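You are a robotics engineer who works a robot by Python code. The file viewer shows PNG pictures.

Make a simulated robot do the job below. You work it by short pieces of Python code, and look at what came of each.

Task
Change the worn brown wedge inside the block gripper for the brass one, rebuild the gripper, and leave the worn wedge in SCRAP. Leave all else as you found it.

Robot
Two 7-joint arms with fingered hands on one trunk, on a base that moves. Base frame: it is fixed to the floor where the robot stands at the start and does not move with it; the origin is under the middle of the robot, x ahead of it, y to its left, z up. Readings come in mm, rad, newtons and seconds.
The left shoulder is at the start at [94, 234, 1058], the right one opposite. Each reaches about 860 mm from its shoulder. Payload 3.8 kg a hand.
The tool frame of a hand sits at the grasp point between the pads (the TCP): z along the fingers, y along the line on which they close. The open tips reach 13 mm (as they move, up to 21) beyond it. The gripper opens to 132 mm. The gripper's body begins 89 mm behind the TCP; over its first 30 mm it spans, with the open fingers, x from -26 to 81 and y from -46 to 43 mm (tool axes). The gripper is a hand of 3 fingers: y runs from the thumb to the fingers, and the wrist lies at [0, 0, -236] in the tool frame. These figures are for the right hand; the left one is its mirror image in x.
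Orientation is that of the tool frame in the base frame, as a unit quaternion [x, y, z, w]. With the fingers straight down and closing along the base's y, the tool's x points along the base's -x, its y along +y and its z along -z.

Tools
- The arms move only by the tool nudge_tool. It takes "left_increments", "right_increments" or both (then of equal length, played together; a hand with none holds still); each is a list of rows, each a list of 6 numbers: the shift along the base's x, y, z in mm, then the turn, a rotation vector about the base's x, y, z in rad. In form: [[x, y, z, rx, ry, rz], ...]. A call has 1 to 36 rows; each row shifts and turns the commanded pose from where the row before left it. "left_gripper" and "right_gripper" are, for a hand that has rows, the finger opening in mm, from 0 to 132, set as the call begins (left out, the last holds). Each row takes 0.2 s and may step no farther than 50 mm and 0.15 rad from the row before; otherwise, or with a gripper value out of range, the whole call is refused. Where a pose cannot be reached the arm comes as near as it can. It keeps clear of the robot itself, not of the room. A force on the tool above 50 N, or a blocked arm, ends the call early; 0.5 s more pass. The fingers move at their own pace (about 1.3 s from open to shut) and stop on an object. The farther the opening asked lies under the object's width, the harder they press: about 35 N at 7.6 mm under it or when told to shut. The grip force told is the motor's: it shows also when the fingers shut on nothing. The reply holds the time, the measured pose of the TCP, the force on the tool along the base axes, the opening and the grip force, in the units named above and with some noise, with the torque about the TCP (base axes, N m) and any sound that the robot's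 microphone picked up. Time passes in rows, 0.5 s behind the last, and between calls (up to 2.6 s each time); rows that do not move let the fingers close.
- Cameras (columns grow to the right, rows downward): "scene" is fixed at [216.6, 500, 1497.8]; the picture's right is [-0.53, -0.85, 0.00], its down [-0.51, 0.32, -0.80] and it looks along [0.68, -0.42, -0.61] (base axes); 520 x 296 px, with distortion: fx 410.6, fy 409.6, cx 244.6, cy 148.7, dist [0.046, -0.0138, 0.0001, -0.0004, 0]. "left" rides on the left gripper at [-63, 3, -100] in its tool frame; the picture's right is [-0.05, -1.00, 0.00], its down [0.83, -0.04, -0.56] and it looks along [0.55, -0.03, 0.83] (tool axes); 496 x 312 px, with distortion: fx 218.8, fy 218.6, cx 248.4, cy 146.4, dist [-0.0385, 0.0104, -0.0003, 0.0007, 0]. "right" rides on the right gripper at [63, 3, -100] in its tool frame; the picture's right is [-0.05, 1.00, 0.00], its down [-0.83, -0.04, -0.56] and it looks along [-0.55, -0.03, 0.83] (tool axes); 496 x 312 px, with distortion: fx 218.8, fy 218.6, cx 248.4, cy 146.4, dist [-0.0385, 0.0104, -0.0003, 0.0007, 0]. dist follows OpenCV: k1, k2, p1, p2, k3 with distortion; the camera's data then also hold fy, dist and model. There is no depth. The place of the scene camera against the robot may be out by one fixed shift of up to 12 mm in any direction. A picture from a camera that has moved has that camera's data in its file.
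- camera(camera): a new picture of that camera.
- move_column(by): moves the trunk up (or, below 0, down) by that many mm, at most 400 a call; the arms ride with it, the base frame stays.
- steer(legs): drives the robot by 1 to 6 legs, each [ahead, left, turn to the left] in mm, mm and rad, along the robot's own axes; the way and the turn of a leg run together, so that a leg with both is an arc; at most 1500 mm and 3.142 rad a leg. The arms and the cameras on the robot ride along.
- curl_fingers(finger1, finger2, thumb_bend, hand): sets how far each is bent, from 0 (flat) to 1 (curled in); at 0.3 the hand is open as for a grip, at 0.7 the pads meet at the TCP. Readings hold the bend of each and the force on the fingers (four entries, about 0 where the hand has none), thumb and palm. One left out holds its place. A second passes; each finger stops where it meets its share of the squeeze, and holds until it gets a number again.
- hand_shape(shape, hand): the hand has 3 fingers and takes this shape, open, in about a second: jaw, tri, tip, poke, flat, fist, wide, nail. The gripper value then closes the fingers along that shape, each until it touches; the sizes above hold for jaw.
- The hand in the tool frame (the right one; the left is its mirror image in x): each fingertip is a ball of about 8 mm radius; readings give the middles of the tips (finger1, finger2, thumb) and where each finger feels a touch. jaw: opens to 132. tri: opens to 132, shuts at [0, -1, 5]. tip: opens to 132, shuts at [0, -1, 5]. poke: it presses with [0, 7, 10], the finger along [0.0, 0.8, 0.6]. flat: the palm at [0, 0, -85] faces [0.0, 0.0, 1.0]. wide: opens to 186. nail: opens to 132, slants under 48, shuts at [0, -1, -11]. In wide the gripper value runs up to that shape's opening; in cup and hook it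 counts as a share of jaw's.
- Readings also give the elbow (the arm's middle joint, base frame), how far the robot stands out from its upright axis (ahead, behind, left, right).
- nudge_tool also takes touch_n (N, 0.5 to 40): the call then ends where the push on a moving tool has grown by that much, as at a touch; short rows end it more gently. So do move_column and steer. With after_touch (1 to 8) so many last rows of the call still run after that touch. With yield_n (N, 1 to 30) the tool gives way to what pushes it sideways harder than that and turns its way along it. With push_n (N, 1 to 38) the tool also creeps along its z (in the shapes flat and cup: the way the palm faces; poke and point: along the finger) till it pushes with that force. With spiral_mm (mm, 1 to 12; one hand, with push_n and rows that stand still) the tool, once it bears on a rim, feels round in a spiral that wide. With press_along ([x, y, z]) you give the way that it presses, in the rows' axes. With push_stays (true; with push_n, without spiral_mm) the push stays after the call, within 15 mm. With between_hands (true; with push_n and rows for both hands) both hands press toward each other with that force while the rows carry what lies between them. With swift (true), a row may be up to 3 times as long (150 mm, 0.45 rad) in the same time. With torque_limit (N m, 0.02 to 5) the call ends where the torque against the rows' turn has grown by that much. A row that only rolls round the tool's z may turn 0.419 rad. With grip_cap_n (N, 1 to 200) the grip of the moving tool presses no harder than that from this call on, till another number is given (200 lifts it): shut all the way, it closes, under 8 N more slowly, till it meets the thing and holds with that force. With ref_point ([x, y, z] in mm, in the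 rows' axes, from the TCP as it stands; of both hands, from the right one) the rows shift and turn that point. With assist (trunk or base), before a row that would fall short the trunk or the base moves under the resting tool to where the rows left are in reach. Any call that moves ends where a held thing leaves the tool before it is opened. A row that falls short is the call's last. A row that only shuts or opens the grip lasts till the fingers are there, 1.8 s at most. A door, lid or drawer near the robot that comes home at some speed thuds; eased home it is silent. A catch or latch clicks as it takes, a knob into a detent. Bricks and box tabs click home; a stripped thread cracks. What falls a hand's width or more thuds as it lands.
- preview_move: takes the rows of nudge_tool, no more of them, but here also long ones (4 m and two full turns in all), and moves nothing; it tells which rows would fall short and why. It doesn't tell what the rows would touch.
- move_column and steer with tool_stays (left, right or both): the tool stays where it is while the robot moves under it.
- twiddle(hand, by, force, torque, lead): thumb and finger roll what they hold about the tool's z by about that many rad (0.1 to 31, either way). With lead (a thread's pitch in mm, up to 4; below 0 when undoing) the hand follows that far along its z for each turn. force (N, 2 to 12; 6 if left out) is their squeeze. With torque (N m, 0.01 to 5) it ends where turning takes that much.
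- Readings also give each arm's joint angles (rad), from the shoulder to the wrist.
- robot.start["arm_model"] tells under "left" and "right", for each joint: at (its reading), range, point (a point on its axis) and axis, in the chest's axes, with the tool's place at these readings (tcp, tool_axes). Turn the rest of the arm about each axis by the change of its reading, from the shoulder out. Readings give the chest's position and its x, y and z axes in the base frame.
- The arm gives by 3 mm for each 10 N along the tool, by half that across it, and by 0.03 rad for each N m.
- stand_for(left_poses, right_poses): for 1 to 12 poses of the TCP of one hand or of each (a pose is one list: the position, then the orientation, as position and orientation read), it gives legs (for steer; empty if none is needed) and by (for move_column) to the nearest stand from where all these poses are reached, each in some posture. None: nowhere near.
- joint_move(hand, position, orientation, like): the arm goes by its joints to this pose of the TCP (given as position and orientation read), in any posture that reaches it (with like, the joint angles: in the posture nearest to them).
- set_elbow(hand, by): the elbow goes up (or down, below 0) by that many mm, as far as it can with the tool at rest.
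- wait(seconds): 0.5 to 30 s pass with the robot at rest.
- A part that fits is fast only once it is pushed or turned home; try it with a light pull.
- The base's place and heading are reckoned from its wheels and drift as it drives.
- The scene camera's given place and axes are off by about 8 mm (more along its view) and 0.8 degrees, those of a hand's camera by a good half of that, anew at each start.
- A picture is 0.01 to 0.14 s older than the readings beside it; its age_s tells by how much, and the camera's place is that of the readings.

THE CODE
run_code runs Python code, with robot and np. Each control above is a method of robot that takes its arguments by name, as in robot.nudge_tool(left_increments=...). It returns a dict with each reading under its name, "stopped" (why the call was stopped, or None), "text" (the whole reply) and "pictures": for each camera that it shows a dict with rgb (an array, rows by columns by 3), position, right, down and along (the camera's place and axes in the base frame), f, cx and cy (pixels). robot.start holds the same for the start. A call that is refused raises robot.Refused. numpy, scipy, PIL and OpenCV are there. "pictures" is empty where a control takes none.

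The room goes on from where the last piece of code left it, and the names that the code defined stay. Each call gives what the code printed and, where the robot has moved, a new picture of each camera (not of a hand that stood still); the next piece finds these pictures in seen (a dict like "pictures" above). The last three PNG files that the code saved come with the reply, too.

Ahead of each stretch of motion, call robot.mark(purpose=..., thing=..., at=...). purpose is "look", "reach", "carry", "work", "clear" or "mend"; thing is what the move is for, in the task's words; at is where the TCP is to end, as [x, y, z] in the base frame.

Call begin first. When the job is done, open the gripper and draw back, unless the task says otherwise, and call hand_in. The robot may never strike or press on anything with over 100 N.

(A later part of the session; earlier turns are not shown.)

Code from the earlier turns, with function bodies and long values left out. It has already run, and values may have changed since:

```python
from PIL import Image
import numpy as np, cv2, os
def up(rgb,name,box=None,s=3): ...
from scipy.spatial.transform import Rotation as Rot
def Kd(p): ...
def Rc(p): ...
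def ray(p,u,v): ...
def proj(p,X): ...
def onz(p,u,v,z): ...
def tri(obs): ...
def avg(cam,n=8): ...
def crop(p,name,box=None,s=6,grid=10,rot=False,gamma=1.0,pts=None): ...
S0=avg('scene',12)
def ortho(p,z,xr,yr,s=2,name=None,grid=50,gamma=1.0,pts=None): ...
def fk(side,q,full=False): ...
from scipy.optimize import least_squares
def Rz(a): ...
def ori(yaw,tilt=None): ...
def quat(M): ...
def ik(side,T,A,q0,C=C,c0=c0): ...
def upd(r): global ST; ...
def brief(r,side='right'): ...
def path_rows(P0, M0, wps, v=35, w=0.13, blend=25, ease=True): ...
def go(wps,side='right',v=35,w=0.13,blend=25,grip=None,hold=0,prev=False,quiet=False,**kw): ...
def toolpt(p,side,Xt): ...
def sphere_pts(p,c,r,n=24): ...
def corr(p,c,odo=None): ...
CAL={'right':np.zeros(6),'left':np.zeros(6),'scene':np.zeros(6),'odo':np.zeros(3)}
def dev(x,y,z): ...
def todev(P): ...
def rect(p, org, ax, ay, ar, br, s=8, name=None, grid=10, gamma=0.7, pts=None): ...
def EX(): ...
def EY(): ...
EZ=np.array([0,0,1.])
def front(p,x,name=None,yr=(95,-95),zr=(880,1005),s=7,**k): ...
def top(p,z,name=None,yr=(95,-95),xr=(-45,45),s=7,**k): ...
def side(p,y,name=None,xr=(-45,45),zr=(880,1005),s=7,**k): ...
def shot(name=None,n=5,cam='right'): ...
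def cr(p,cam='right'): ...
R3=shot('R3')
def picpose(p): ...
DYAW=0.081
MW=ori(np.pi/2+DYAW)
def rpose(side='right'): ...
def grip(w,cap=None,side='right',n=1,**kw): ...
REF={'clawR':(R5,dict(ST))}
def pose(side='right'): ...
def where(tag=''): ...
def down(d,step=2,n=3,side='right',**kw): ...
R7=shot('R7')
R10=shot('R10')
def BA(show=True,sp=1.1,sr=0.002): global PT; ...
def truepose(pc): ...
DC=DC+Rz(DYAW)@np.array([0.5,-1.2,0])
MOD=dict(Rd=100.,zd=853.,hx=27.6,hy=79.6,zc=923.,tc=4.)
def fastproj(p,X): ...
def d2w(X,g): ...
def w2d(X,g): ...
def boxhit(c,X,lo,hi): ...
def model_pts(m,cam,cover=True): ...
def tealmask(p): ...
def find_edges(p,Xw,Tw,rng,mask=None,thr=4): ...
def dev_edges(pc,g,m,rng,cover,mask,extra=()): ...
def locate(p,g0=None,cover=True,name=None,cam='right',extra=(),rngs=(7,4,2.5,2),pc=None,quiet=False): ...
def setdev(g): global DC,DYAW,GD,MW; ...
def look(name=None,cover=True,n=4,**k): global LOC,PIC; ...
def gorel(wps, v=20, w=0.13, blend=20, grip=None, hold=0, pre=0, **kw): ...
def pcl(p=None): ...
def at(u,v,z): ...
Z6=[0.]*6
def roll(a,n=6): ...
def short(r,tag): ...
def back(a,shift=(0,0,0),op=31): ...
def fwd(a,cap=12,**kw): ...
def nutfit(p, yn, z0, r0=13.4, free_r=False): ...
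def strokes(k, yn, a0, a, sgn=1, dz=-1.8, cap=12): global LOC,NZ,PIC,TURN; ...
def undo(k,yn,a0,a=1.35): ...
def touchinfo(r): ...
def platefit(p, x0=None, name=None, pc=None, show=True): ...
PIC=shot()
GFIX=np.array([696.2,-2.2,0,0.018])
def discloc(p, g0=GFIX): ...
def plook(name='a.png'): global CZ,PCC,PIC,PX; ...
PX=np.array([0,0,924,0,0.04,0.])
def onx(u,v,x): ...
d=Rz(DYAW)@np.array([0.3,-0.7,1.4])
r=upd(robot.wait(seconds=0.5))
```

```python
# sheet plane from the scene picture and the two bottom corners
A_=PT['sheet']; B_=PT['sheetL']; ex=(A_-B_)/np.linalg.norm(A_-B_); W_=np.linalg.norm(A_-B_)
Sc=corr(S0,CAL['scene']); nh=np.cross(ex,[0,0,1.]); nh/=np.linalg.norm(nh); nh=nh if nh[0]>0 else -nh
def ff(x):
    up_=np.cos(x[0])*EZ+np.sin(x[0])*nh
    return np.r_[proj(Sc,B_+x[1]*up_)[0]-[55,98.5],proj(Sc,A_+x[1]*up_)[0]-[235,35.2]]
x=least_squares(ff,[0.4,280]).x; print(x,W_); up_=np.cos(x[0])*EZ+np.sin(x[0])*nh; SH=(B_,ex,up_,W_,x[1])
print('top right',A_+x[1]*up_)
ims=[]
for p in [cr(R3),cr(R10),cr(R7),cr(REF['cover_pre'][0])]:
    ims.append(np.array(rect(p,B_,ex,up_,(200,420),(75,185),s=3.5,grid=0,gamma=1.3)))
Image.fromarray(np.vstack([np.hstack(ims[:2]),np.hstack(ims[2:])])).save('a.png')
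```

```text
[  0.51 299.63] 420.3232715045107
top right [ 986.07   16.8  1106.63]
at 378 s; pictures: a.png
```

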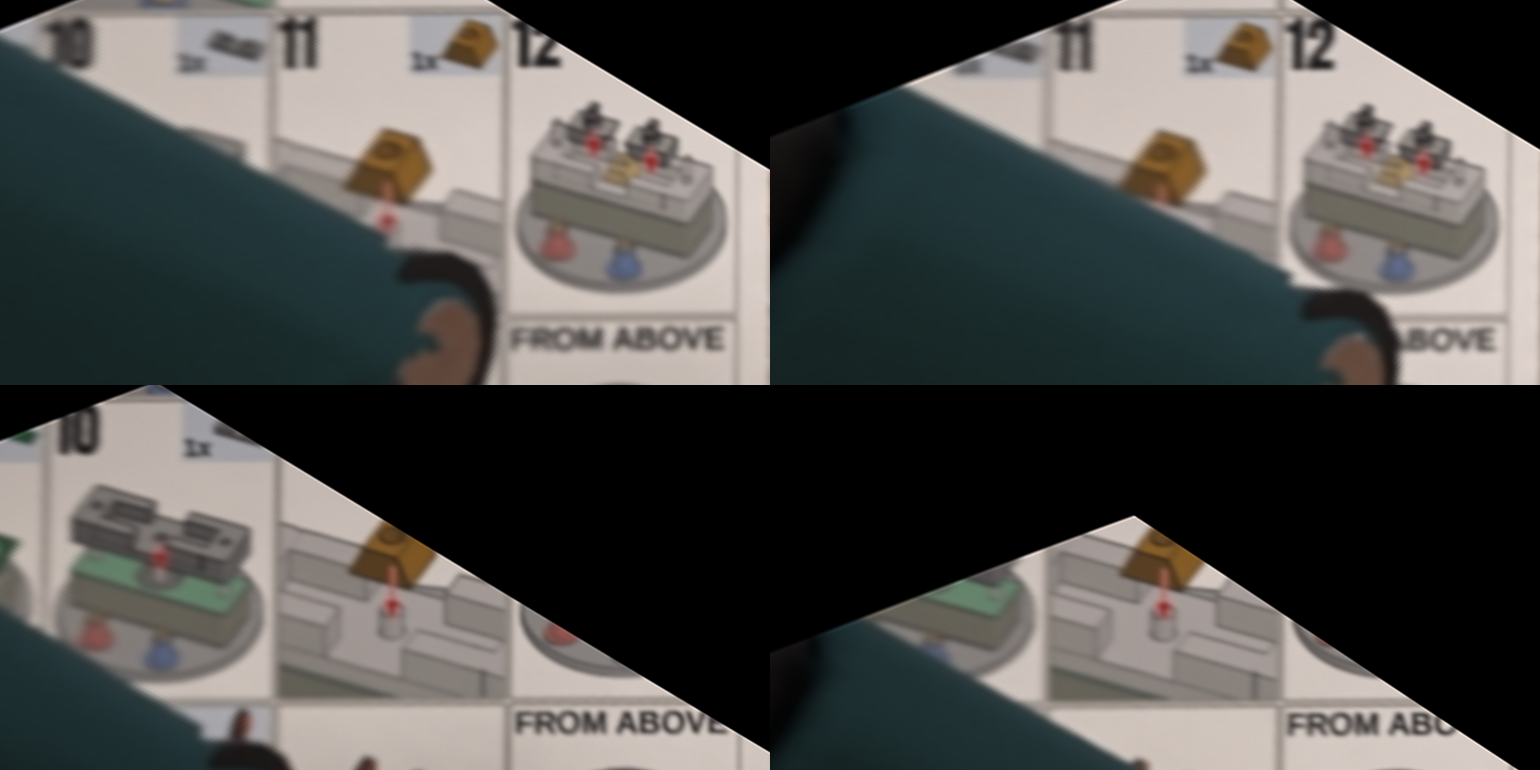

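```python
robot.mark(purpose='mend',thing='cover of the block gripper',at=list(dev(-0.5,0.5,904)))
r=upd(robot.hand_shape(shape='nail',hand='right')); brief(r); touchinfo(r); plook(None)
P,M=truepose(PCC); Mt=Rot.from_rotvec(EY()*0.035).as_matrix()@MW
rows=path_rows(P,M,[(dev(-0.5,0.8,906),Mt)],v=5,w=0.03)+[Z6]*2
r=upd(robot.nudge_tool(right_increments=rows,right_gripper=62,grip_cap_n=4)); brief(r); touchinfo(r)
plook('a.png')
P,M=truepose(PCC); print([todev(P+M@np.array(t)) for t in r['right_fingertips']])
```

```text
t 378.6 stop None pos [693.2  -2.7 921.5] yaw,ry,rx [1.591, 0.02, 0.003] F [0.5, -0.1, -0.7] Tq [-0.01, 0.01, -0.02] w 124.2 gf 0.1 ff [0.1, 0.1, 0.0, 0.1, 0.0, 0.0]
   >> stops so far: 1, the hardest at 76 N
   tips [[11.6, 72.1, 4.7], [-12.2, 73.2, 6.2], [-0.3, -73.6, 5.0]] touch None meanF None
plate [ -0.15   1.85 923.11] [-0.01, 0.005, 0.002] n 112 res 0.06
   tcp [ -0.28  -0.23 921.8 ] [0.001, 0.023, 0.002]
t 380.6 stop None pos [694.5  -0.5 906.9] yaw,ry,rx [1.582, 0.034, 0.003] F [0.2, 0.0, 0.0] Tq [-0.03, 0.02, 0.0] w 62.8 gf 0.1 ff [0.0, 0.0, 0.1, 0.1, 0.0, 0.0]
   >> right joints allow a turn about the tool's z of: [4.712, -1.396]
   >> stops so far: 1, the hardest at 76 N
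   tips [[12.2, 37.4, -1.4], [-12.0, 37.2, -2.5], [0.1, -39.8, -0.4]] touch None meanF [-0.52, -0.04, -0.3]
plate [ -0.49   1.56 923.7 ] [-0.007, -0.001, 0.0] n 92 res 0.05
   tcp [ -0.09   0.38 907.31] [0.0, 0.034, -0.007]
[array([-37.51, -11.54, 909.98]), array([-37.09,  12.65, 911.09]), array([ 39.7 ,  -0.02, 906.34])]
at 381 s; pictures: scene, right, a.png
```

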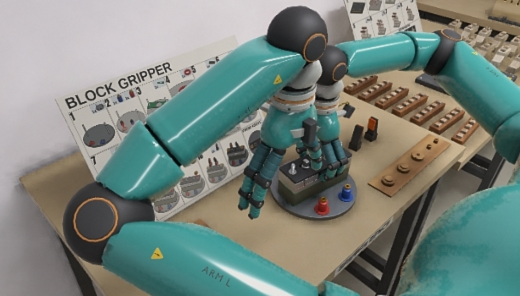

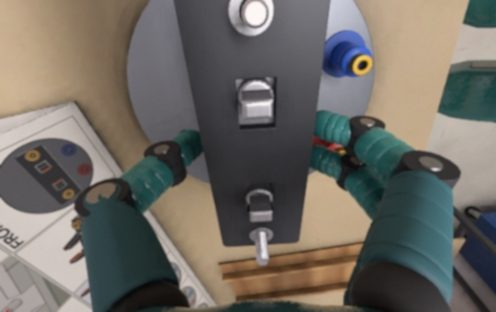

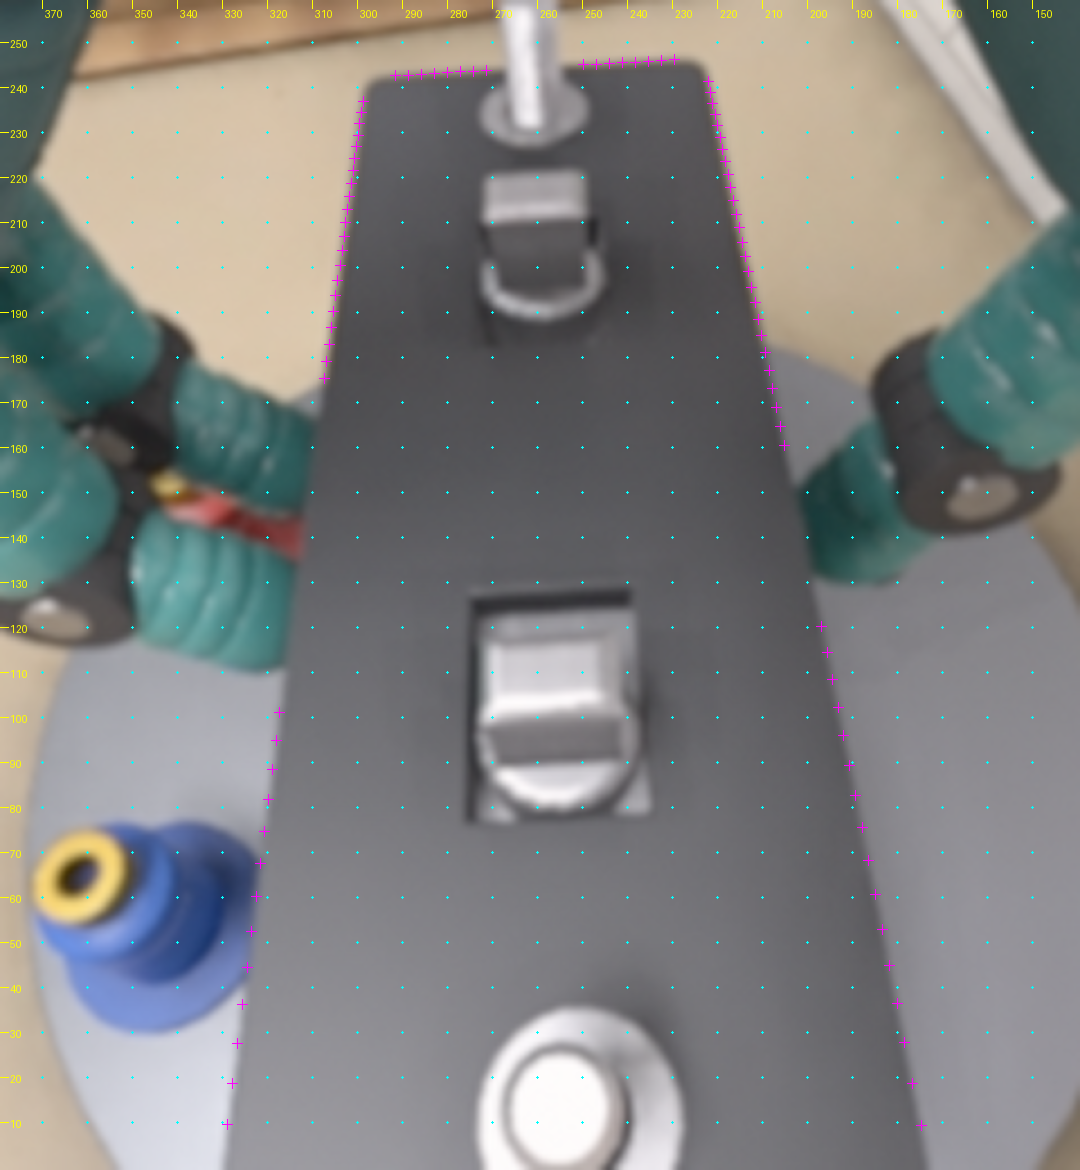

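```python
def tipsdev(r):
    P,M=truepose(PCC); print('   tips dev',[todev(P+M@np.array(t)).round(1).tolist() for t in r['right_fingertips']])
d=Rz(DYAW)@np.array([-0.5,0.3,-6.3])
r=upd(robot.nudge_tool(right_increments=[list(d/2)+[0,0,0.003]]*2+[Z6])); plook(None)
r=grip(49,cap=4,n=3); touchinfo(r); plook('a.png'); tipsdev(r)
```

```text
plate [ -0.57   1.64 923.74] [-0.005, 0.001, 0.001] n 93 res 0.05
   tcp [ -1.53   0.01 901.23] [0.0, 0.034, 0.002]
t 382.8 stop None pos [692.3  -0.7 900.6] yaw,ry,rx [1.591, 0.033, 0.001] F [0.1, 0.5, 0.5] Tq [-0.05, 0.02, 0.0] w 50.0 gf 0.1 ff [0.1, 0.0, 0.0, 0.0, 0.0, 0.0]
   >> right joints allow a turn about the tool's z of: [4.712, -1.396]
   >> stops so far: 1, the hardest at 76 N
   tips [[12.6, 32.1, -10.2], [-12.3, 32.2, -9.9], [0.7, -33.8, -10.8]]
   tips [[12.6, 32.1, -10.2], [-12.3, 32.2, -9.9], [0.7, -33.8, -10.8]] touch None meanF [0.26, -0.35, 0.06]
plate [ -0.02   1.64 923.54] [-0.004, 0.002, 0.0] n 91 res 0.05
   tcp [ -1.31  -0.05 901.39] [0.001, 0.034, 0.002]
   tips dev [[-33.0, -12.7, 912.7], [-33.2, 12.2, 912.4], [32.8, -0.7, 911.0]]
at 383 s; pictures: scene, right, a.png
```

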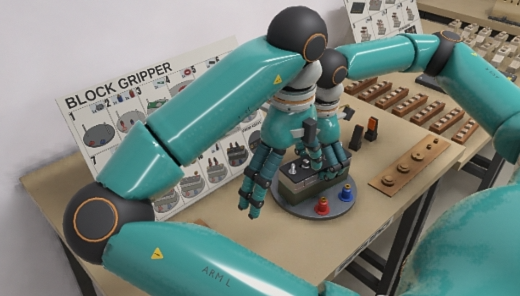

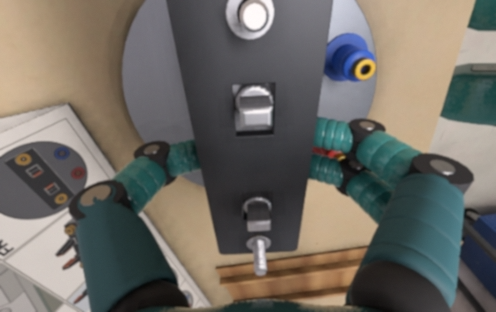

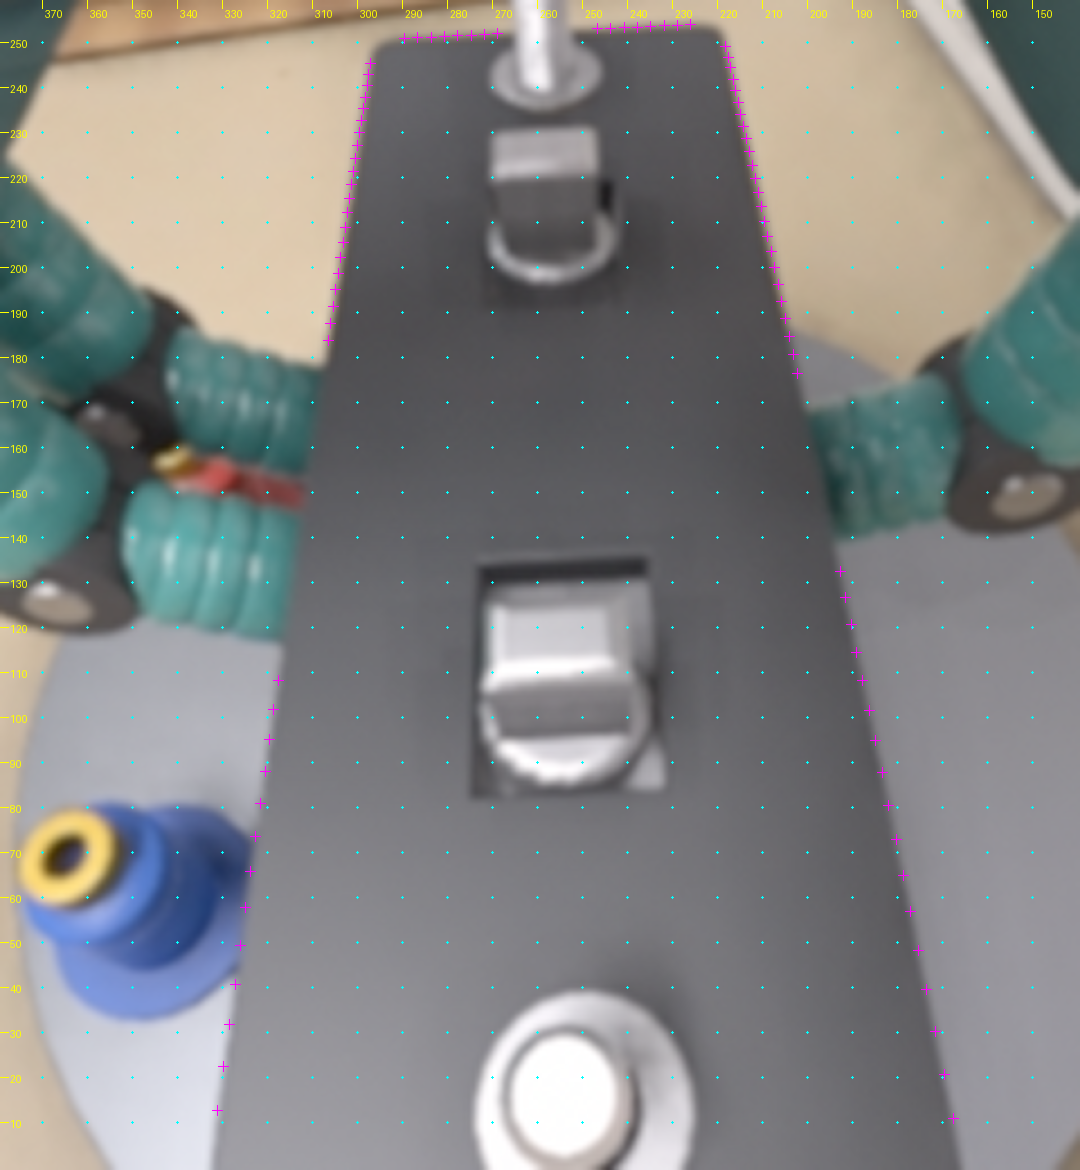

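```python
robot.mark(purpose='work',thing='cover of the block gripper',at=list(dev(0,0.5,935)))
d=Rz(DYAW)@np.array([0.3,0.6,0.5])
r=upd(robot.nudge_tool(right_increments=[list(d)+[0,0,0],Z6,Z6],right_gripper=45)); brief(r); touchinfo(r); plook(None); tipsdev(r)
r=upd(robot.nudge_tool(right_increments=[[0,0,1,0,0,0]]*4+[Z6]*3)); brief(r); touchinfo(r); PX[2]+=3; plook('a.png'); tipsdev(r)
```

```text
t 384.1 stop None pos [694.1  -0.7 900.1] yaw,ry,rx [1.593, 0.033, 0.001] F [1.7, -3.5, -1.0] Tq [-0.01, 0.06, 0.11] w 46.5 gf 3.7 ff [0.0, 0.0, 0.1, 0.0, 0.0, 0.1]
   >> right joints allow a turn about the tool's z of: [4.712, -1.396]
   >> stops so far: 1, the hardest at 76 N
   tips [[12.7, 29.7, -11.2], [-12.1, 29.9, -10.9], [-0.4, -31.6, -11.7]] touch None meanF [0.7, -2.25, 0.32]
plate [  0.3    0.45 925.66] [-0.004, 0.002, -0.0] n 90 res 0.04
   tcp [ -0.37   0.26 900.97] [0.0, 0.036, 0.004]
   tips dev [[-29.6, -12.6, 913.2], [-29.9, 12.2, 913.0], [31.6, 0.8, 911.5]]
t 387.3 stop None pos [693.7  -0.9 904.3] yaw,ry,rx [1.593, 0.035, 0.001] F [0.5, -3.4, -0.1] Tq [0.17, -0.03, 0.04] w 43.2 gf 0.8 ff [0.0, 0.0, 0.0, 0.1, 0.0, 0.1]
   >> right joints allow a turn about the tool's z of: [4.712, -1.396]
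   >> stops so far: 1, the hardest at 76 N
   tips [[12.7, 29.7, -11.2], [-12.1, 29.9, -10.9], [0.0, -31.4, -11.7]] touch None meanF [0.26, -3.92, -0.54]
plate [  0.4    0.45 929.43] [0.031, 0.015, 0.0] n 91 res 0.04
   tcp [ -0.55   0.46 905.  ] [0.002, 0.035, 0.007]
   tips dev [[-29.8, -12.5, 917.2], [-30.1, 12.3, 917.0], [31.2, 0.7, 915.6]]
at 388 s; pictures: scene, right, a.png
```

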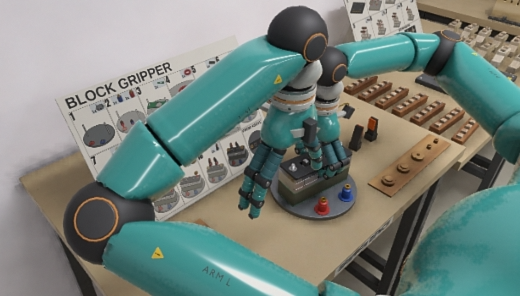

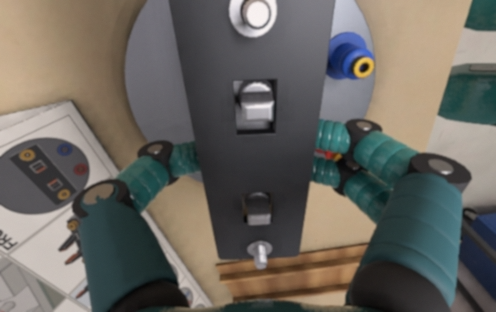

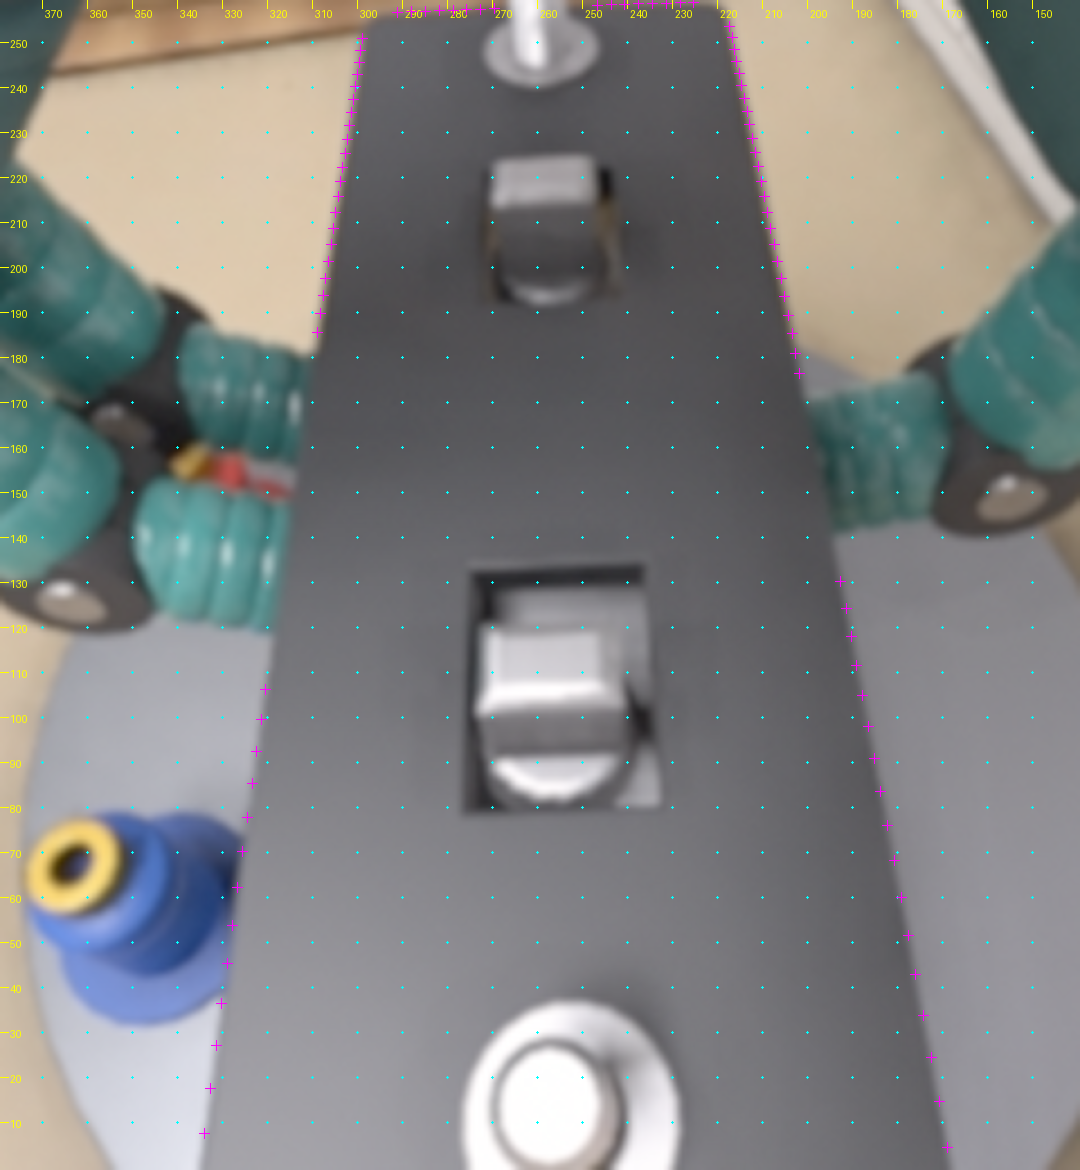

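```python
d=Rz(DYAW)@np.array([0,-1.1,0])
r=upd(robot.nudge_tool(right_increments=[list(d+[0,0,0.5])+[-0.004,0,-0.003]]+[[0,0,1.5,0,0,0]]*3+[Z6]*3,touch_n=6)); brief(r); touchinfo(r); PX[2]+=5; plook('a.png'); tipsdev(r)
```

```text
t 392.4 stop None pos [690.9  -1.8 909. ] yaw,ry,rx [1.592, 0.035, 0.001] F [-0.8, -0.2, 0.1] Tq [-0.01, 0.01, 0.0] w 43.7 gf 1.0 ff [0.1, 0.1, 0.0, 0.0, 0.1, 0.0]
   >> right joints allow a turn about the tool's z of: [4.712, -1.396]
   >> stops so far: 1, the hardest at 76 N
   tips [[11.3, 31.3, -11.1], [-12.1, 29.9, -10.9], [0.0, -31.4, -11.7]] touch None meanF [-0.32, 0.05, -1.04]
plate [  0.36   5.77 931.21] [0.009, -0.037, 0.0] n 93 res 0.07
   tcp [ -2.02   0.01 909.72] [0.001, 0.035, 0.002]
   tips dev [[-32.9, -11.4, 921.9], [-31.5, 12.0, 921.7], [29.8, 0.1, 920.3]]
at 393 s; pictures: scene, right, a.png
```

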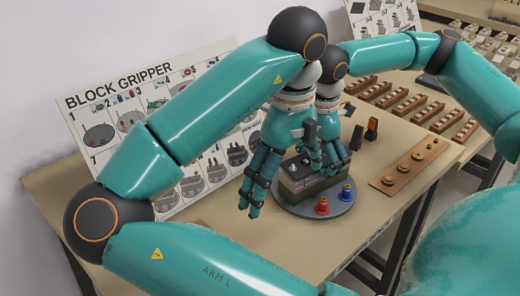

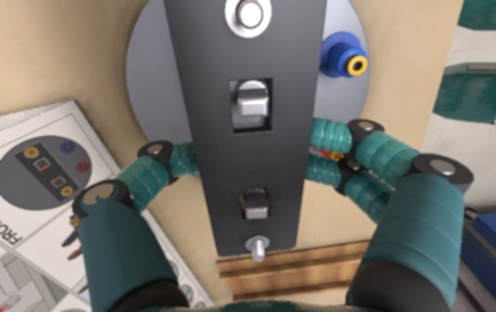

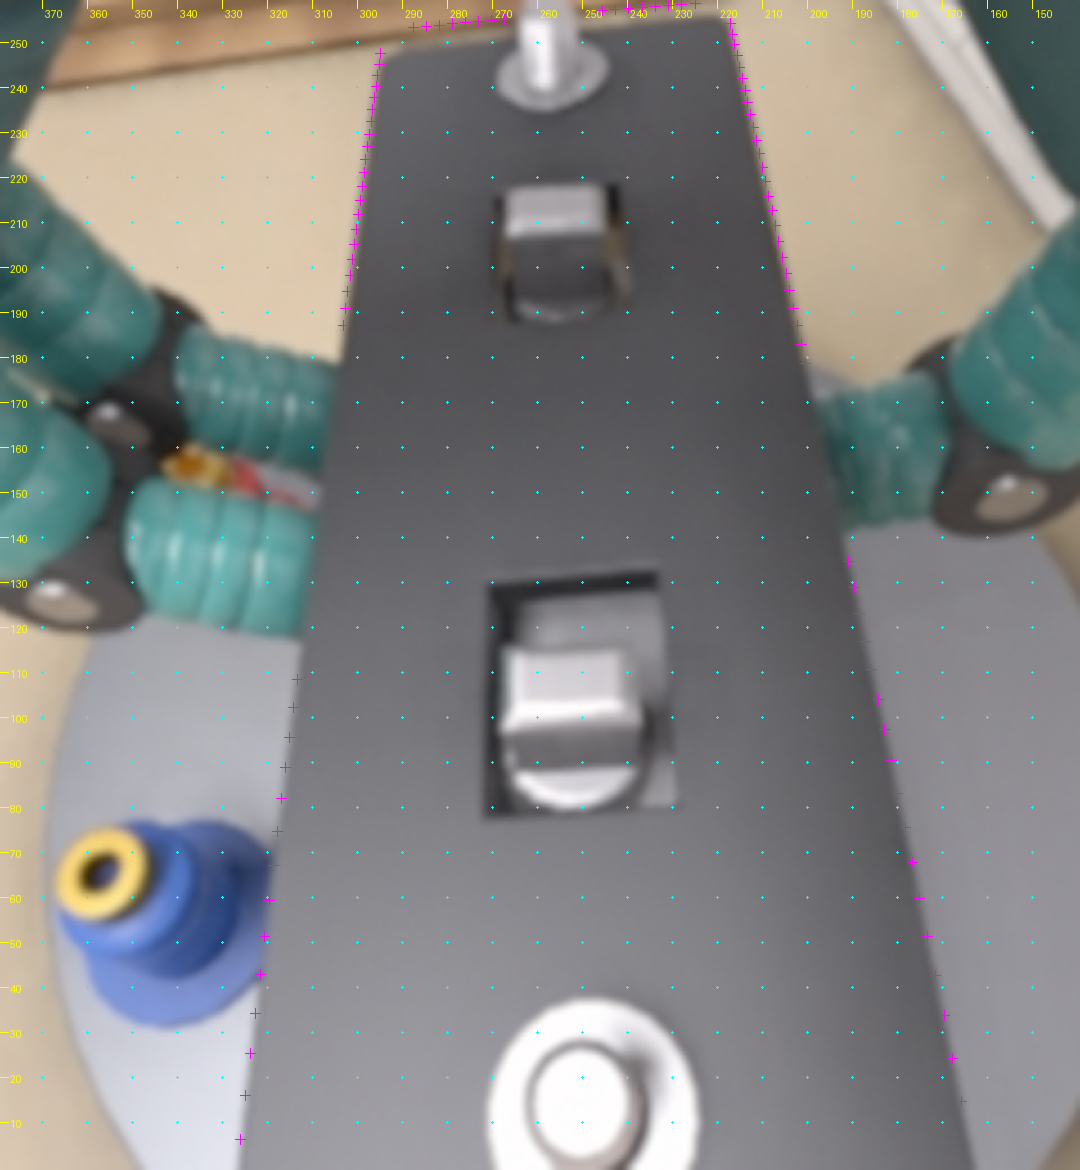

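```python
def platefit(p,x0=None,name=None,pc=None,show=True,sy=0.8,rngs=(4,3,2,1.5)):
    g=np.array([DC[0],DC[1],0,DYAW]); mask=tealmask(p)
    X=[];T=[]
    for sx in(-1,1):
        y=np.linspace(-73,73,50); X.append(np.stack([0*y+sx*MOD['hx'],y,0*y],1)); T.append(np.tile([0,1.,0],(50,1)))
    x=np.r_[np.linspace(-23,-9,8),np.linspace(9,23,8)]; X.append(np.stack([x,0*x+MOD['hy']-0.6,0*x],1)); T.append(np.tile([1.,0,0],(16,1)))
    X=np.vstack(X);T=np.vstack(T)
    a=p['rgbf']; dark=np.clip(a.mean(2)+2.0*np.abs(a[...,0]-a[...,2]),0,150); q=dict(pc,rgbf=np.dstack([dark]*3))
    W=lambda x,X: d2w(X@Rot.from_rotvec(x[3:]).as_matrix().T+x[:3],g)
    xi=np.array(x0,float); best=None
    for dz in(0,-3,3):
        x=xi+[0,0,dz,0,0,0]
        for rng in (7,)+tuple(rngs):
            e,n,ok=find_edges(q if rng>2.5 else pc,W(x,X),W(x,X+T)-W(x,X),rng,mask)
            f=lambda x: np.r_[(((fastproj(pc,W(x,X))-e)*n).sum(1))[ok]/0.3,(x-xi)/[10,sy,10,.3,.3,.3]]
            r=least_squares(f,x,loss='cauchy',f_scale=2,x_scale='jac'); x=r.x
        sc=(np.abs(r.fun[:-6])<1).sum()-r.fun[-5]**2
        if best is None or sc>best[0]: best=(sc,x,ok,r)
    _,x,ok,r=best
    if show: print('plate',x[:3],np.round(x[3:],3).tolist(),'n',ok.sum(),'res %.2f'%(np.median(np.abs(r.fun))*.3))
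    if name: crop(p,name,(140,0,380,290),s=4,rot=True,gamma=0.7,pts=fastproj(pc,W(x,X))[ok])
    return x
PX=np.array([0,0.5,932,0,-0.03,0]); plook(None)
d=Rz(DYAW)@np.array([1.4,0,0])
r=upd(robot.nudge_tool(right_increments=[list(d+[0,0,1.5])+[0,0,0]]+[[0,0,1.5,0,0,0]],touch_n=6))
r=upd(robot.nudge_tool(right_increments=[Z6]*4,right_gripper=35)); brief(r); touchinfo(r); PX[1]=0.5; PX[2]+=6; PX[4]=0; plook('a.png'); tipsdev(r)
```

```text
plate [  0.05  -0.01 931.4 ] [0.009, -0.072, 0.0] n 90 res 0.05
   tcp [ -2.03   0.02 909.73] [0.001, 0.035, 0.002]
t 394.5 stop None pos [691.   -2.  914.1] yaw,ry,rx [1.593, 0.04, -0.0] F [-4.2, -0.6, 1.0] Tq [0.01, -0.07, 0.01] w 41.7 gf 3.8 ff [0.6, 0.6, 0.0, 0.0, 0.2, 0.0]
   >> right joints allow a turn about the tool's z of: [4.712, -1.396]
   >> stops so far: 1, the hardest at 76 N
   tips [[12.5, 28.5, -11.9], [-12.4, 29.4, -11.0], [-0.3, -29.6, -12.8]] touch [[11.6, 26.5, -8.8], [-12.1, 26.1, -8.3], None] meanF [-5.36, 0.14, 0.67]
plate [ -0.94   1.14 930.12] [-0.007, -0.238, 0.001] n 87 res 0.06
   tcp [ -2.65  -0.36 915.14] [-0.001, 0.04, 0.002]
   tips dev [[-30.6, -12.9, 928.2], [-31.6, 12.0, 927.3], [27.4, 0.0, 926.8]]
at 395 s; pictures: scene, right, a.png
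```

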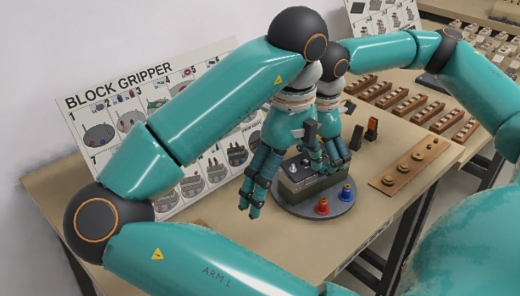

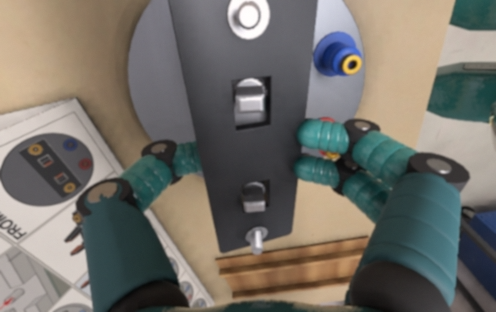

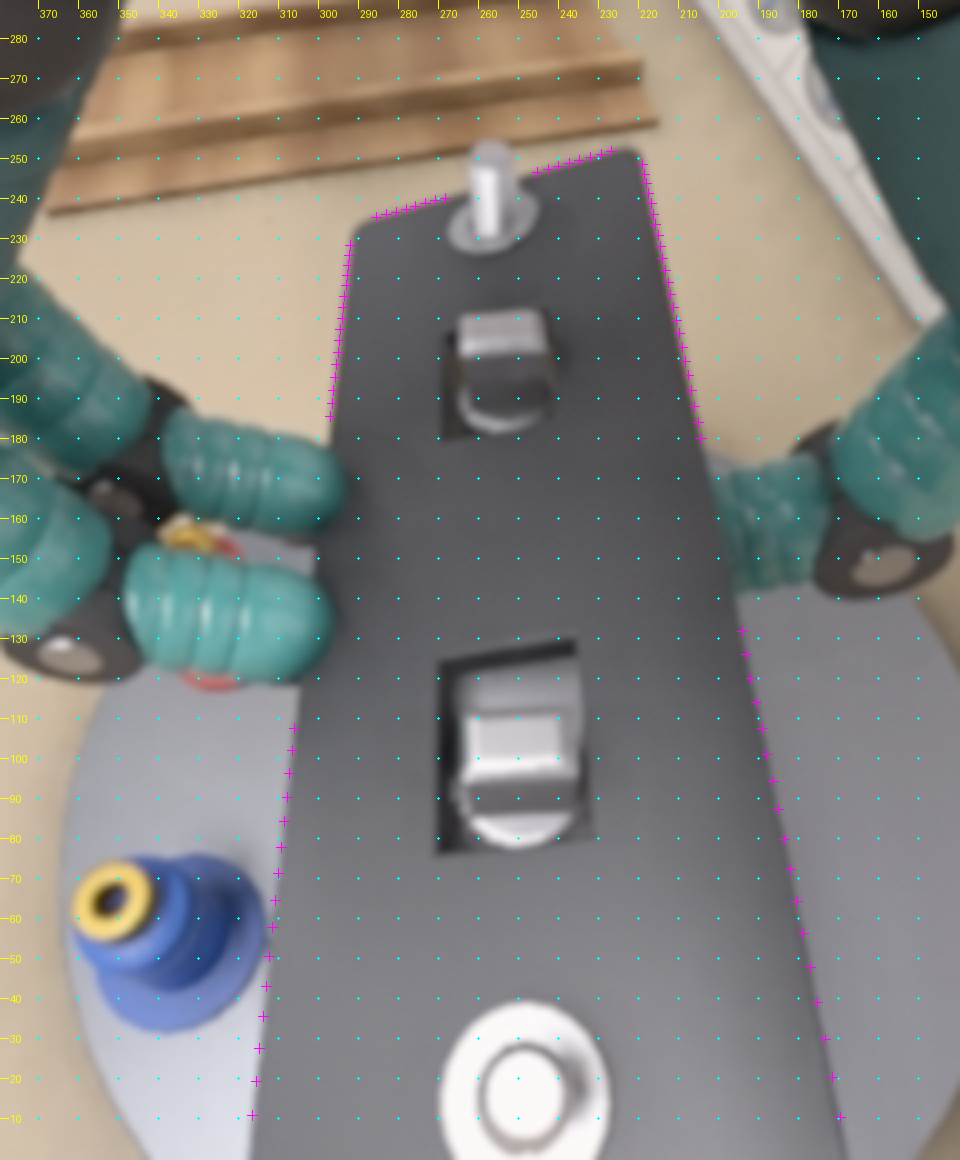

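```python
robot.mark(purpose='mend',thing='cover of the block gripper',at=list(dev(0.5,-0.3,901.5)))
ex=EX()
rows=[list(-1.0*ex)+[0,0,0],Z6]+[[0,0,-2.7,0,0,0]]*5+[list(1.2*ex)+[0,0,0]]*2+[Z6]*2
r=upd(robot.nudge_tool(right_increments=rows,right_gripper=52,touch_n=8)); brief(r); touchinfo(r); PX=np.array([0,0.5,923.4,0,0,0]); plook('a.png'); tipsdev(r)
```

```text
t 395.6 stop stopped in row 1 (right hand): the force on the tool changed by as much as was asked; the commanded pose now lies on the row's line, as far along as the tool got pos [690.4  -2.6 915.5] yaw,ry,rx [1.593, 0.05, 0.001] F [0.1, -0.7, -0.7] Tq [0.02, -0.01, -0.02] w 50.4 gf 0.1 ff [0.0, 0.0, 0.0, 0.0, 0.5, 0.0]
   >> right joints allow a turn about the tool's z of: [4.712, -1.396]
   >> stops so far: 1, the hardest at 76 N
   >> stopped in row 1 (right hand): the force on the tool changed by as much as was asked; the commanded pose now lies on the row's line, as far along as the tool got
   tips [[12.3, 32.9, -9.4], [-12.2, 32.7, -8.6], [0.6, -33.6, -9.9]] touch [None, None, [-0.4, -30.0, -14.5]] meanF None
plate [ -0.67   1.24 928.31] [-0.009, -0.17, 0.002] n 90 res 0.06
   tcp [ -3.04  -0.38 915.69] [-0.001, 0.051, 0.002]
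   tips dev [[-35.4, -12.8, 926.8], [-35.3, 11.7, 925.9], [31.0, -0.9, 923.9]]
at 396 s; pictures: scene, right, a.png
```

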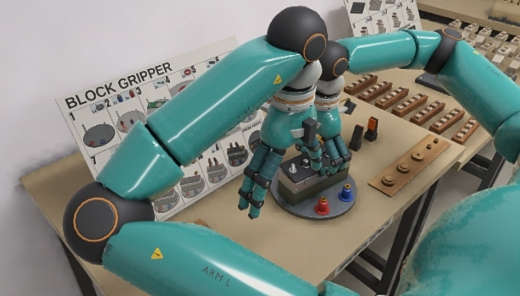

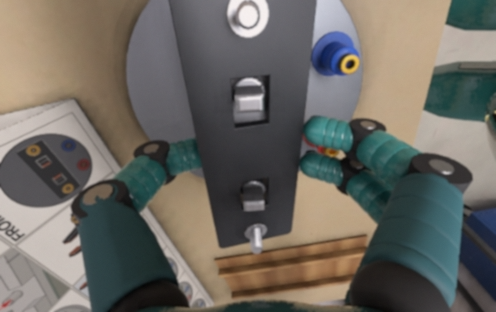

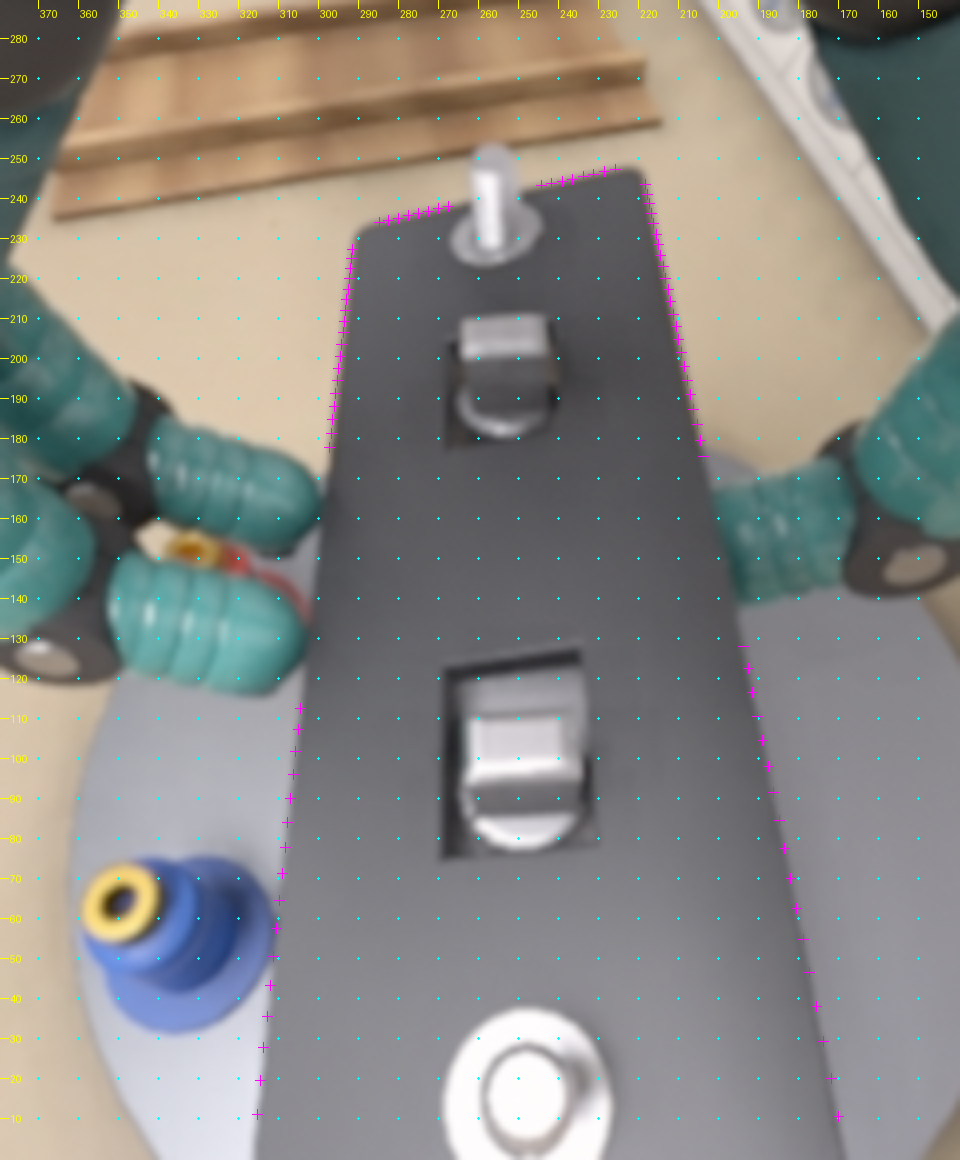

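```python
rows=[list(-0.6*ex+[0,0,-1.5])+[0,0,0]]+[[0,0,-3.1,0,0,0]]*4+[list(1.6*ex)+list(EY()*-0.007)]*2+[Z6]*2
r=upd(robot.nudge_tool(right_increments=rows,touch_n=10)); brief(r); touchinfo(r); PX=np.array([0,0.5,923.4,0,0,0]); plook('a.png'); tipsdev(r)
```

```text
t 397.6 stop None pos [693.   -1.4 901.2] yaw,ry,rx [1.593, 0.034, 0.005] F [0.5, 0.9, -0.3] Tq [-0.01, 0.06, -0.02] w 51.4 gf 0.1 ff [0.0, 0.1, 0.1, 0.0, 0.0, 0.1]
   >> right joints allow a turn about the tool's z of: [4.712, -1.396]
   >> stops so far: 1, the hardest at 76 N
   tips [[12.2, 34.0, -7.7], [-11.7, 34.3, -7.9], [0.4, -35.1, -9.0]] touch None meanF [0.7, 0.13, 0.14]
plate [ -0.93   1.31 923.87] [-0.005, 0.0, 0.001] n 91 res 0.05
   tcp [ -0.58   0.13 901.88] [0.003, 0.036, 0.004]
   tips dev [[-34.2, -12.2, 910.7], [-34.6, 11.6, 911.0], [34.8, -0.1, 909.6]]
at 398 s; pictures: scene, right, a.png
```

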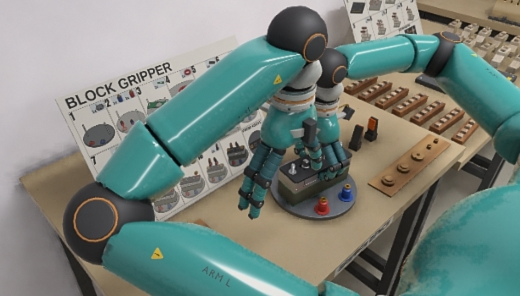

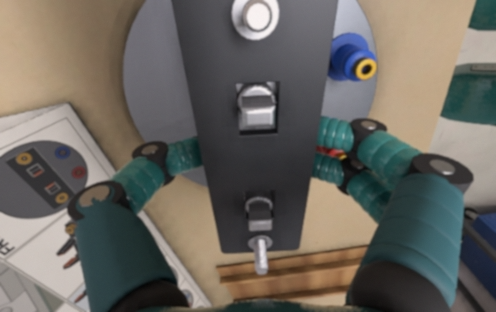

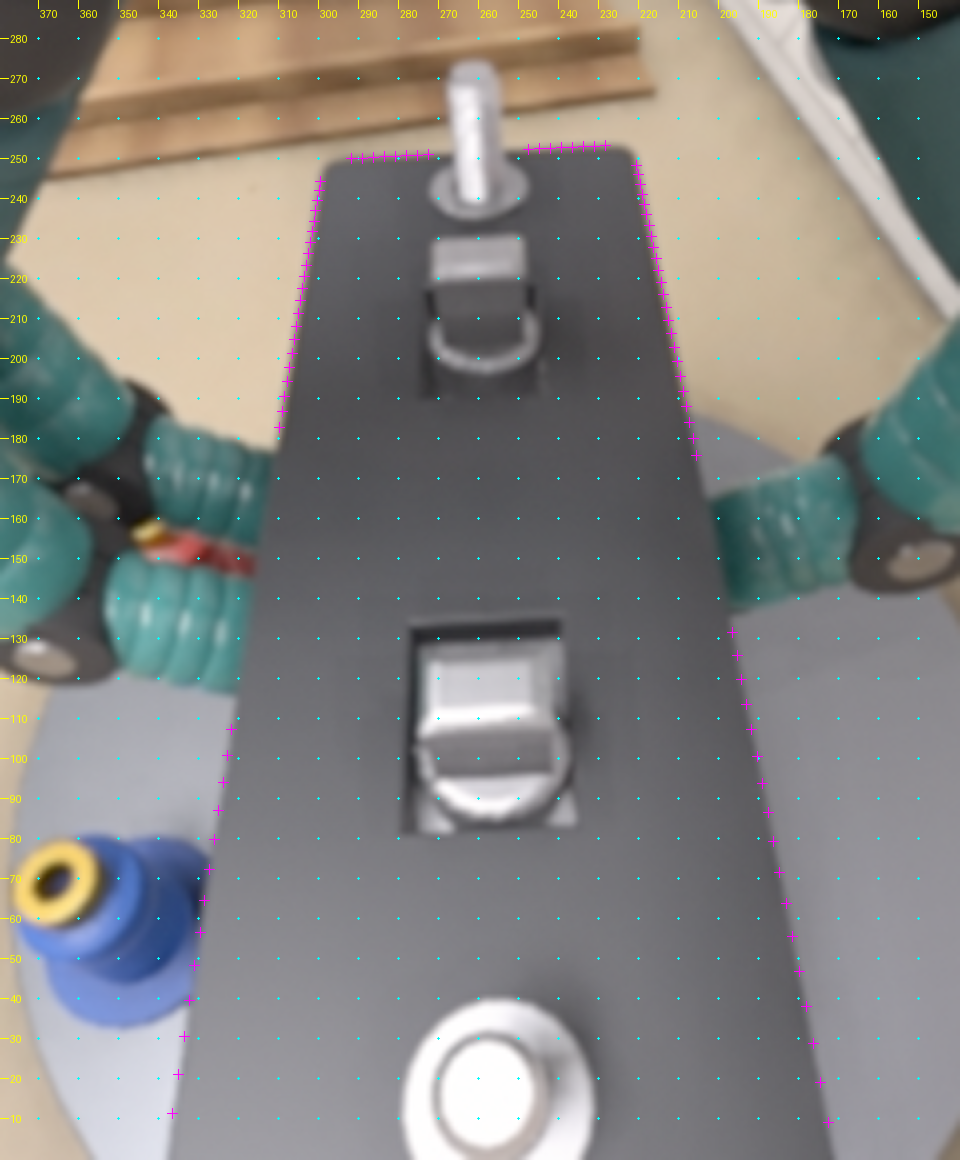

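```python
robot.mark(purpose='work',thing='cover of the block gripper',at=list(dev(0,0,935)))
d=Rz(DYAW)@np.array([1.2,-0.5,0])
r=upd(robot.nudge_tool(right_increments=[list(d)+[-0.002,0,-0.003],Z6,Z6,[0,0,1,0,0,0],[0,0,1,0,0,0]],right_gripper=45,grip_cap_n=3)); brief(r); PX[2]+=4; plook(None); tipsdev(r)
r=upd(robot.nudge_tool(right_increments=[Z6,[0,0,1.5,0,0,0],[0,0,1.5,0,0,0],Z6,Z6],right_gripper=38)); brief(r); touchinfo(r); PX[2]+=5; plook('a.png'); tipsdev(r)
```

```text
t 399.1 stop None pos [694.9  -2.5 903.1] yaw,ry,rx [1.591, 0.033, 0.004] F [1.3, 2.4, -1.3] Tq [0.03, -0.01, -0.22] w 50.5 gf 0.1 ff [0.0, 0.1, 0.0, 0.0, 0.0, 0.1]
   >> right joints allow a turn about the tool's z of: [4.712, -1.396]
   >> stops so far: 1, the hardest at 76 N
plate [  0.35   1.72 925.42] [0.004, 0.036, 0.0] n 92 res 0.06
   tcp [  0.79  -1.34 903.78] [0.003, 0.037, 0.0]
   tips dev [[-31.3, -13.5, 913.6], [-30.8, 11.1, 913.3], [34.7, -1.3, 914.3]]
t 400.6 stop None pos [693.5  -1.9 905.8] yaw,ry,rx [1.591, 0.035, 0.004] F [0.8, 0.0, 0.3] Tq [0.01, 0.01, -0.01] w 37.5 gf 1.2 ff [0.0, 0.0, 0.1, 0.0, 0.0, 0.1]
   >> right joints allow a turn about the tool's z of: [4.712, -1.396]
   >> stops so far: 1, the hardest at 76 N
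   tips [[11.8, 26.5, -11.0], [-11.5, 25.5, -11.4], [-0.2, -27.1, -12.1]] touch None meanF [0.45, -0.59, -1.21]
plate [  0.36   1.01 932.69] [0.004, 0.009, -0.0] n 89 res 0.04
   tcp [ -0.33  -0.89 906.92] [0.003, 0.035, 0.002]
   tips dev [[-26.4, -12.8, 918.8], [-25.4, 10.5, 919.2], [27.2, -0.7, 918.1]]
at 402 s; pictures: scene, right, a.png
```

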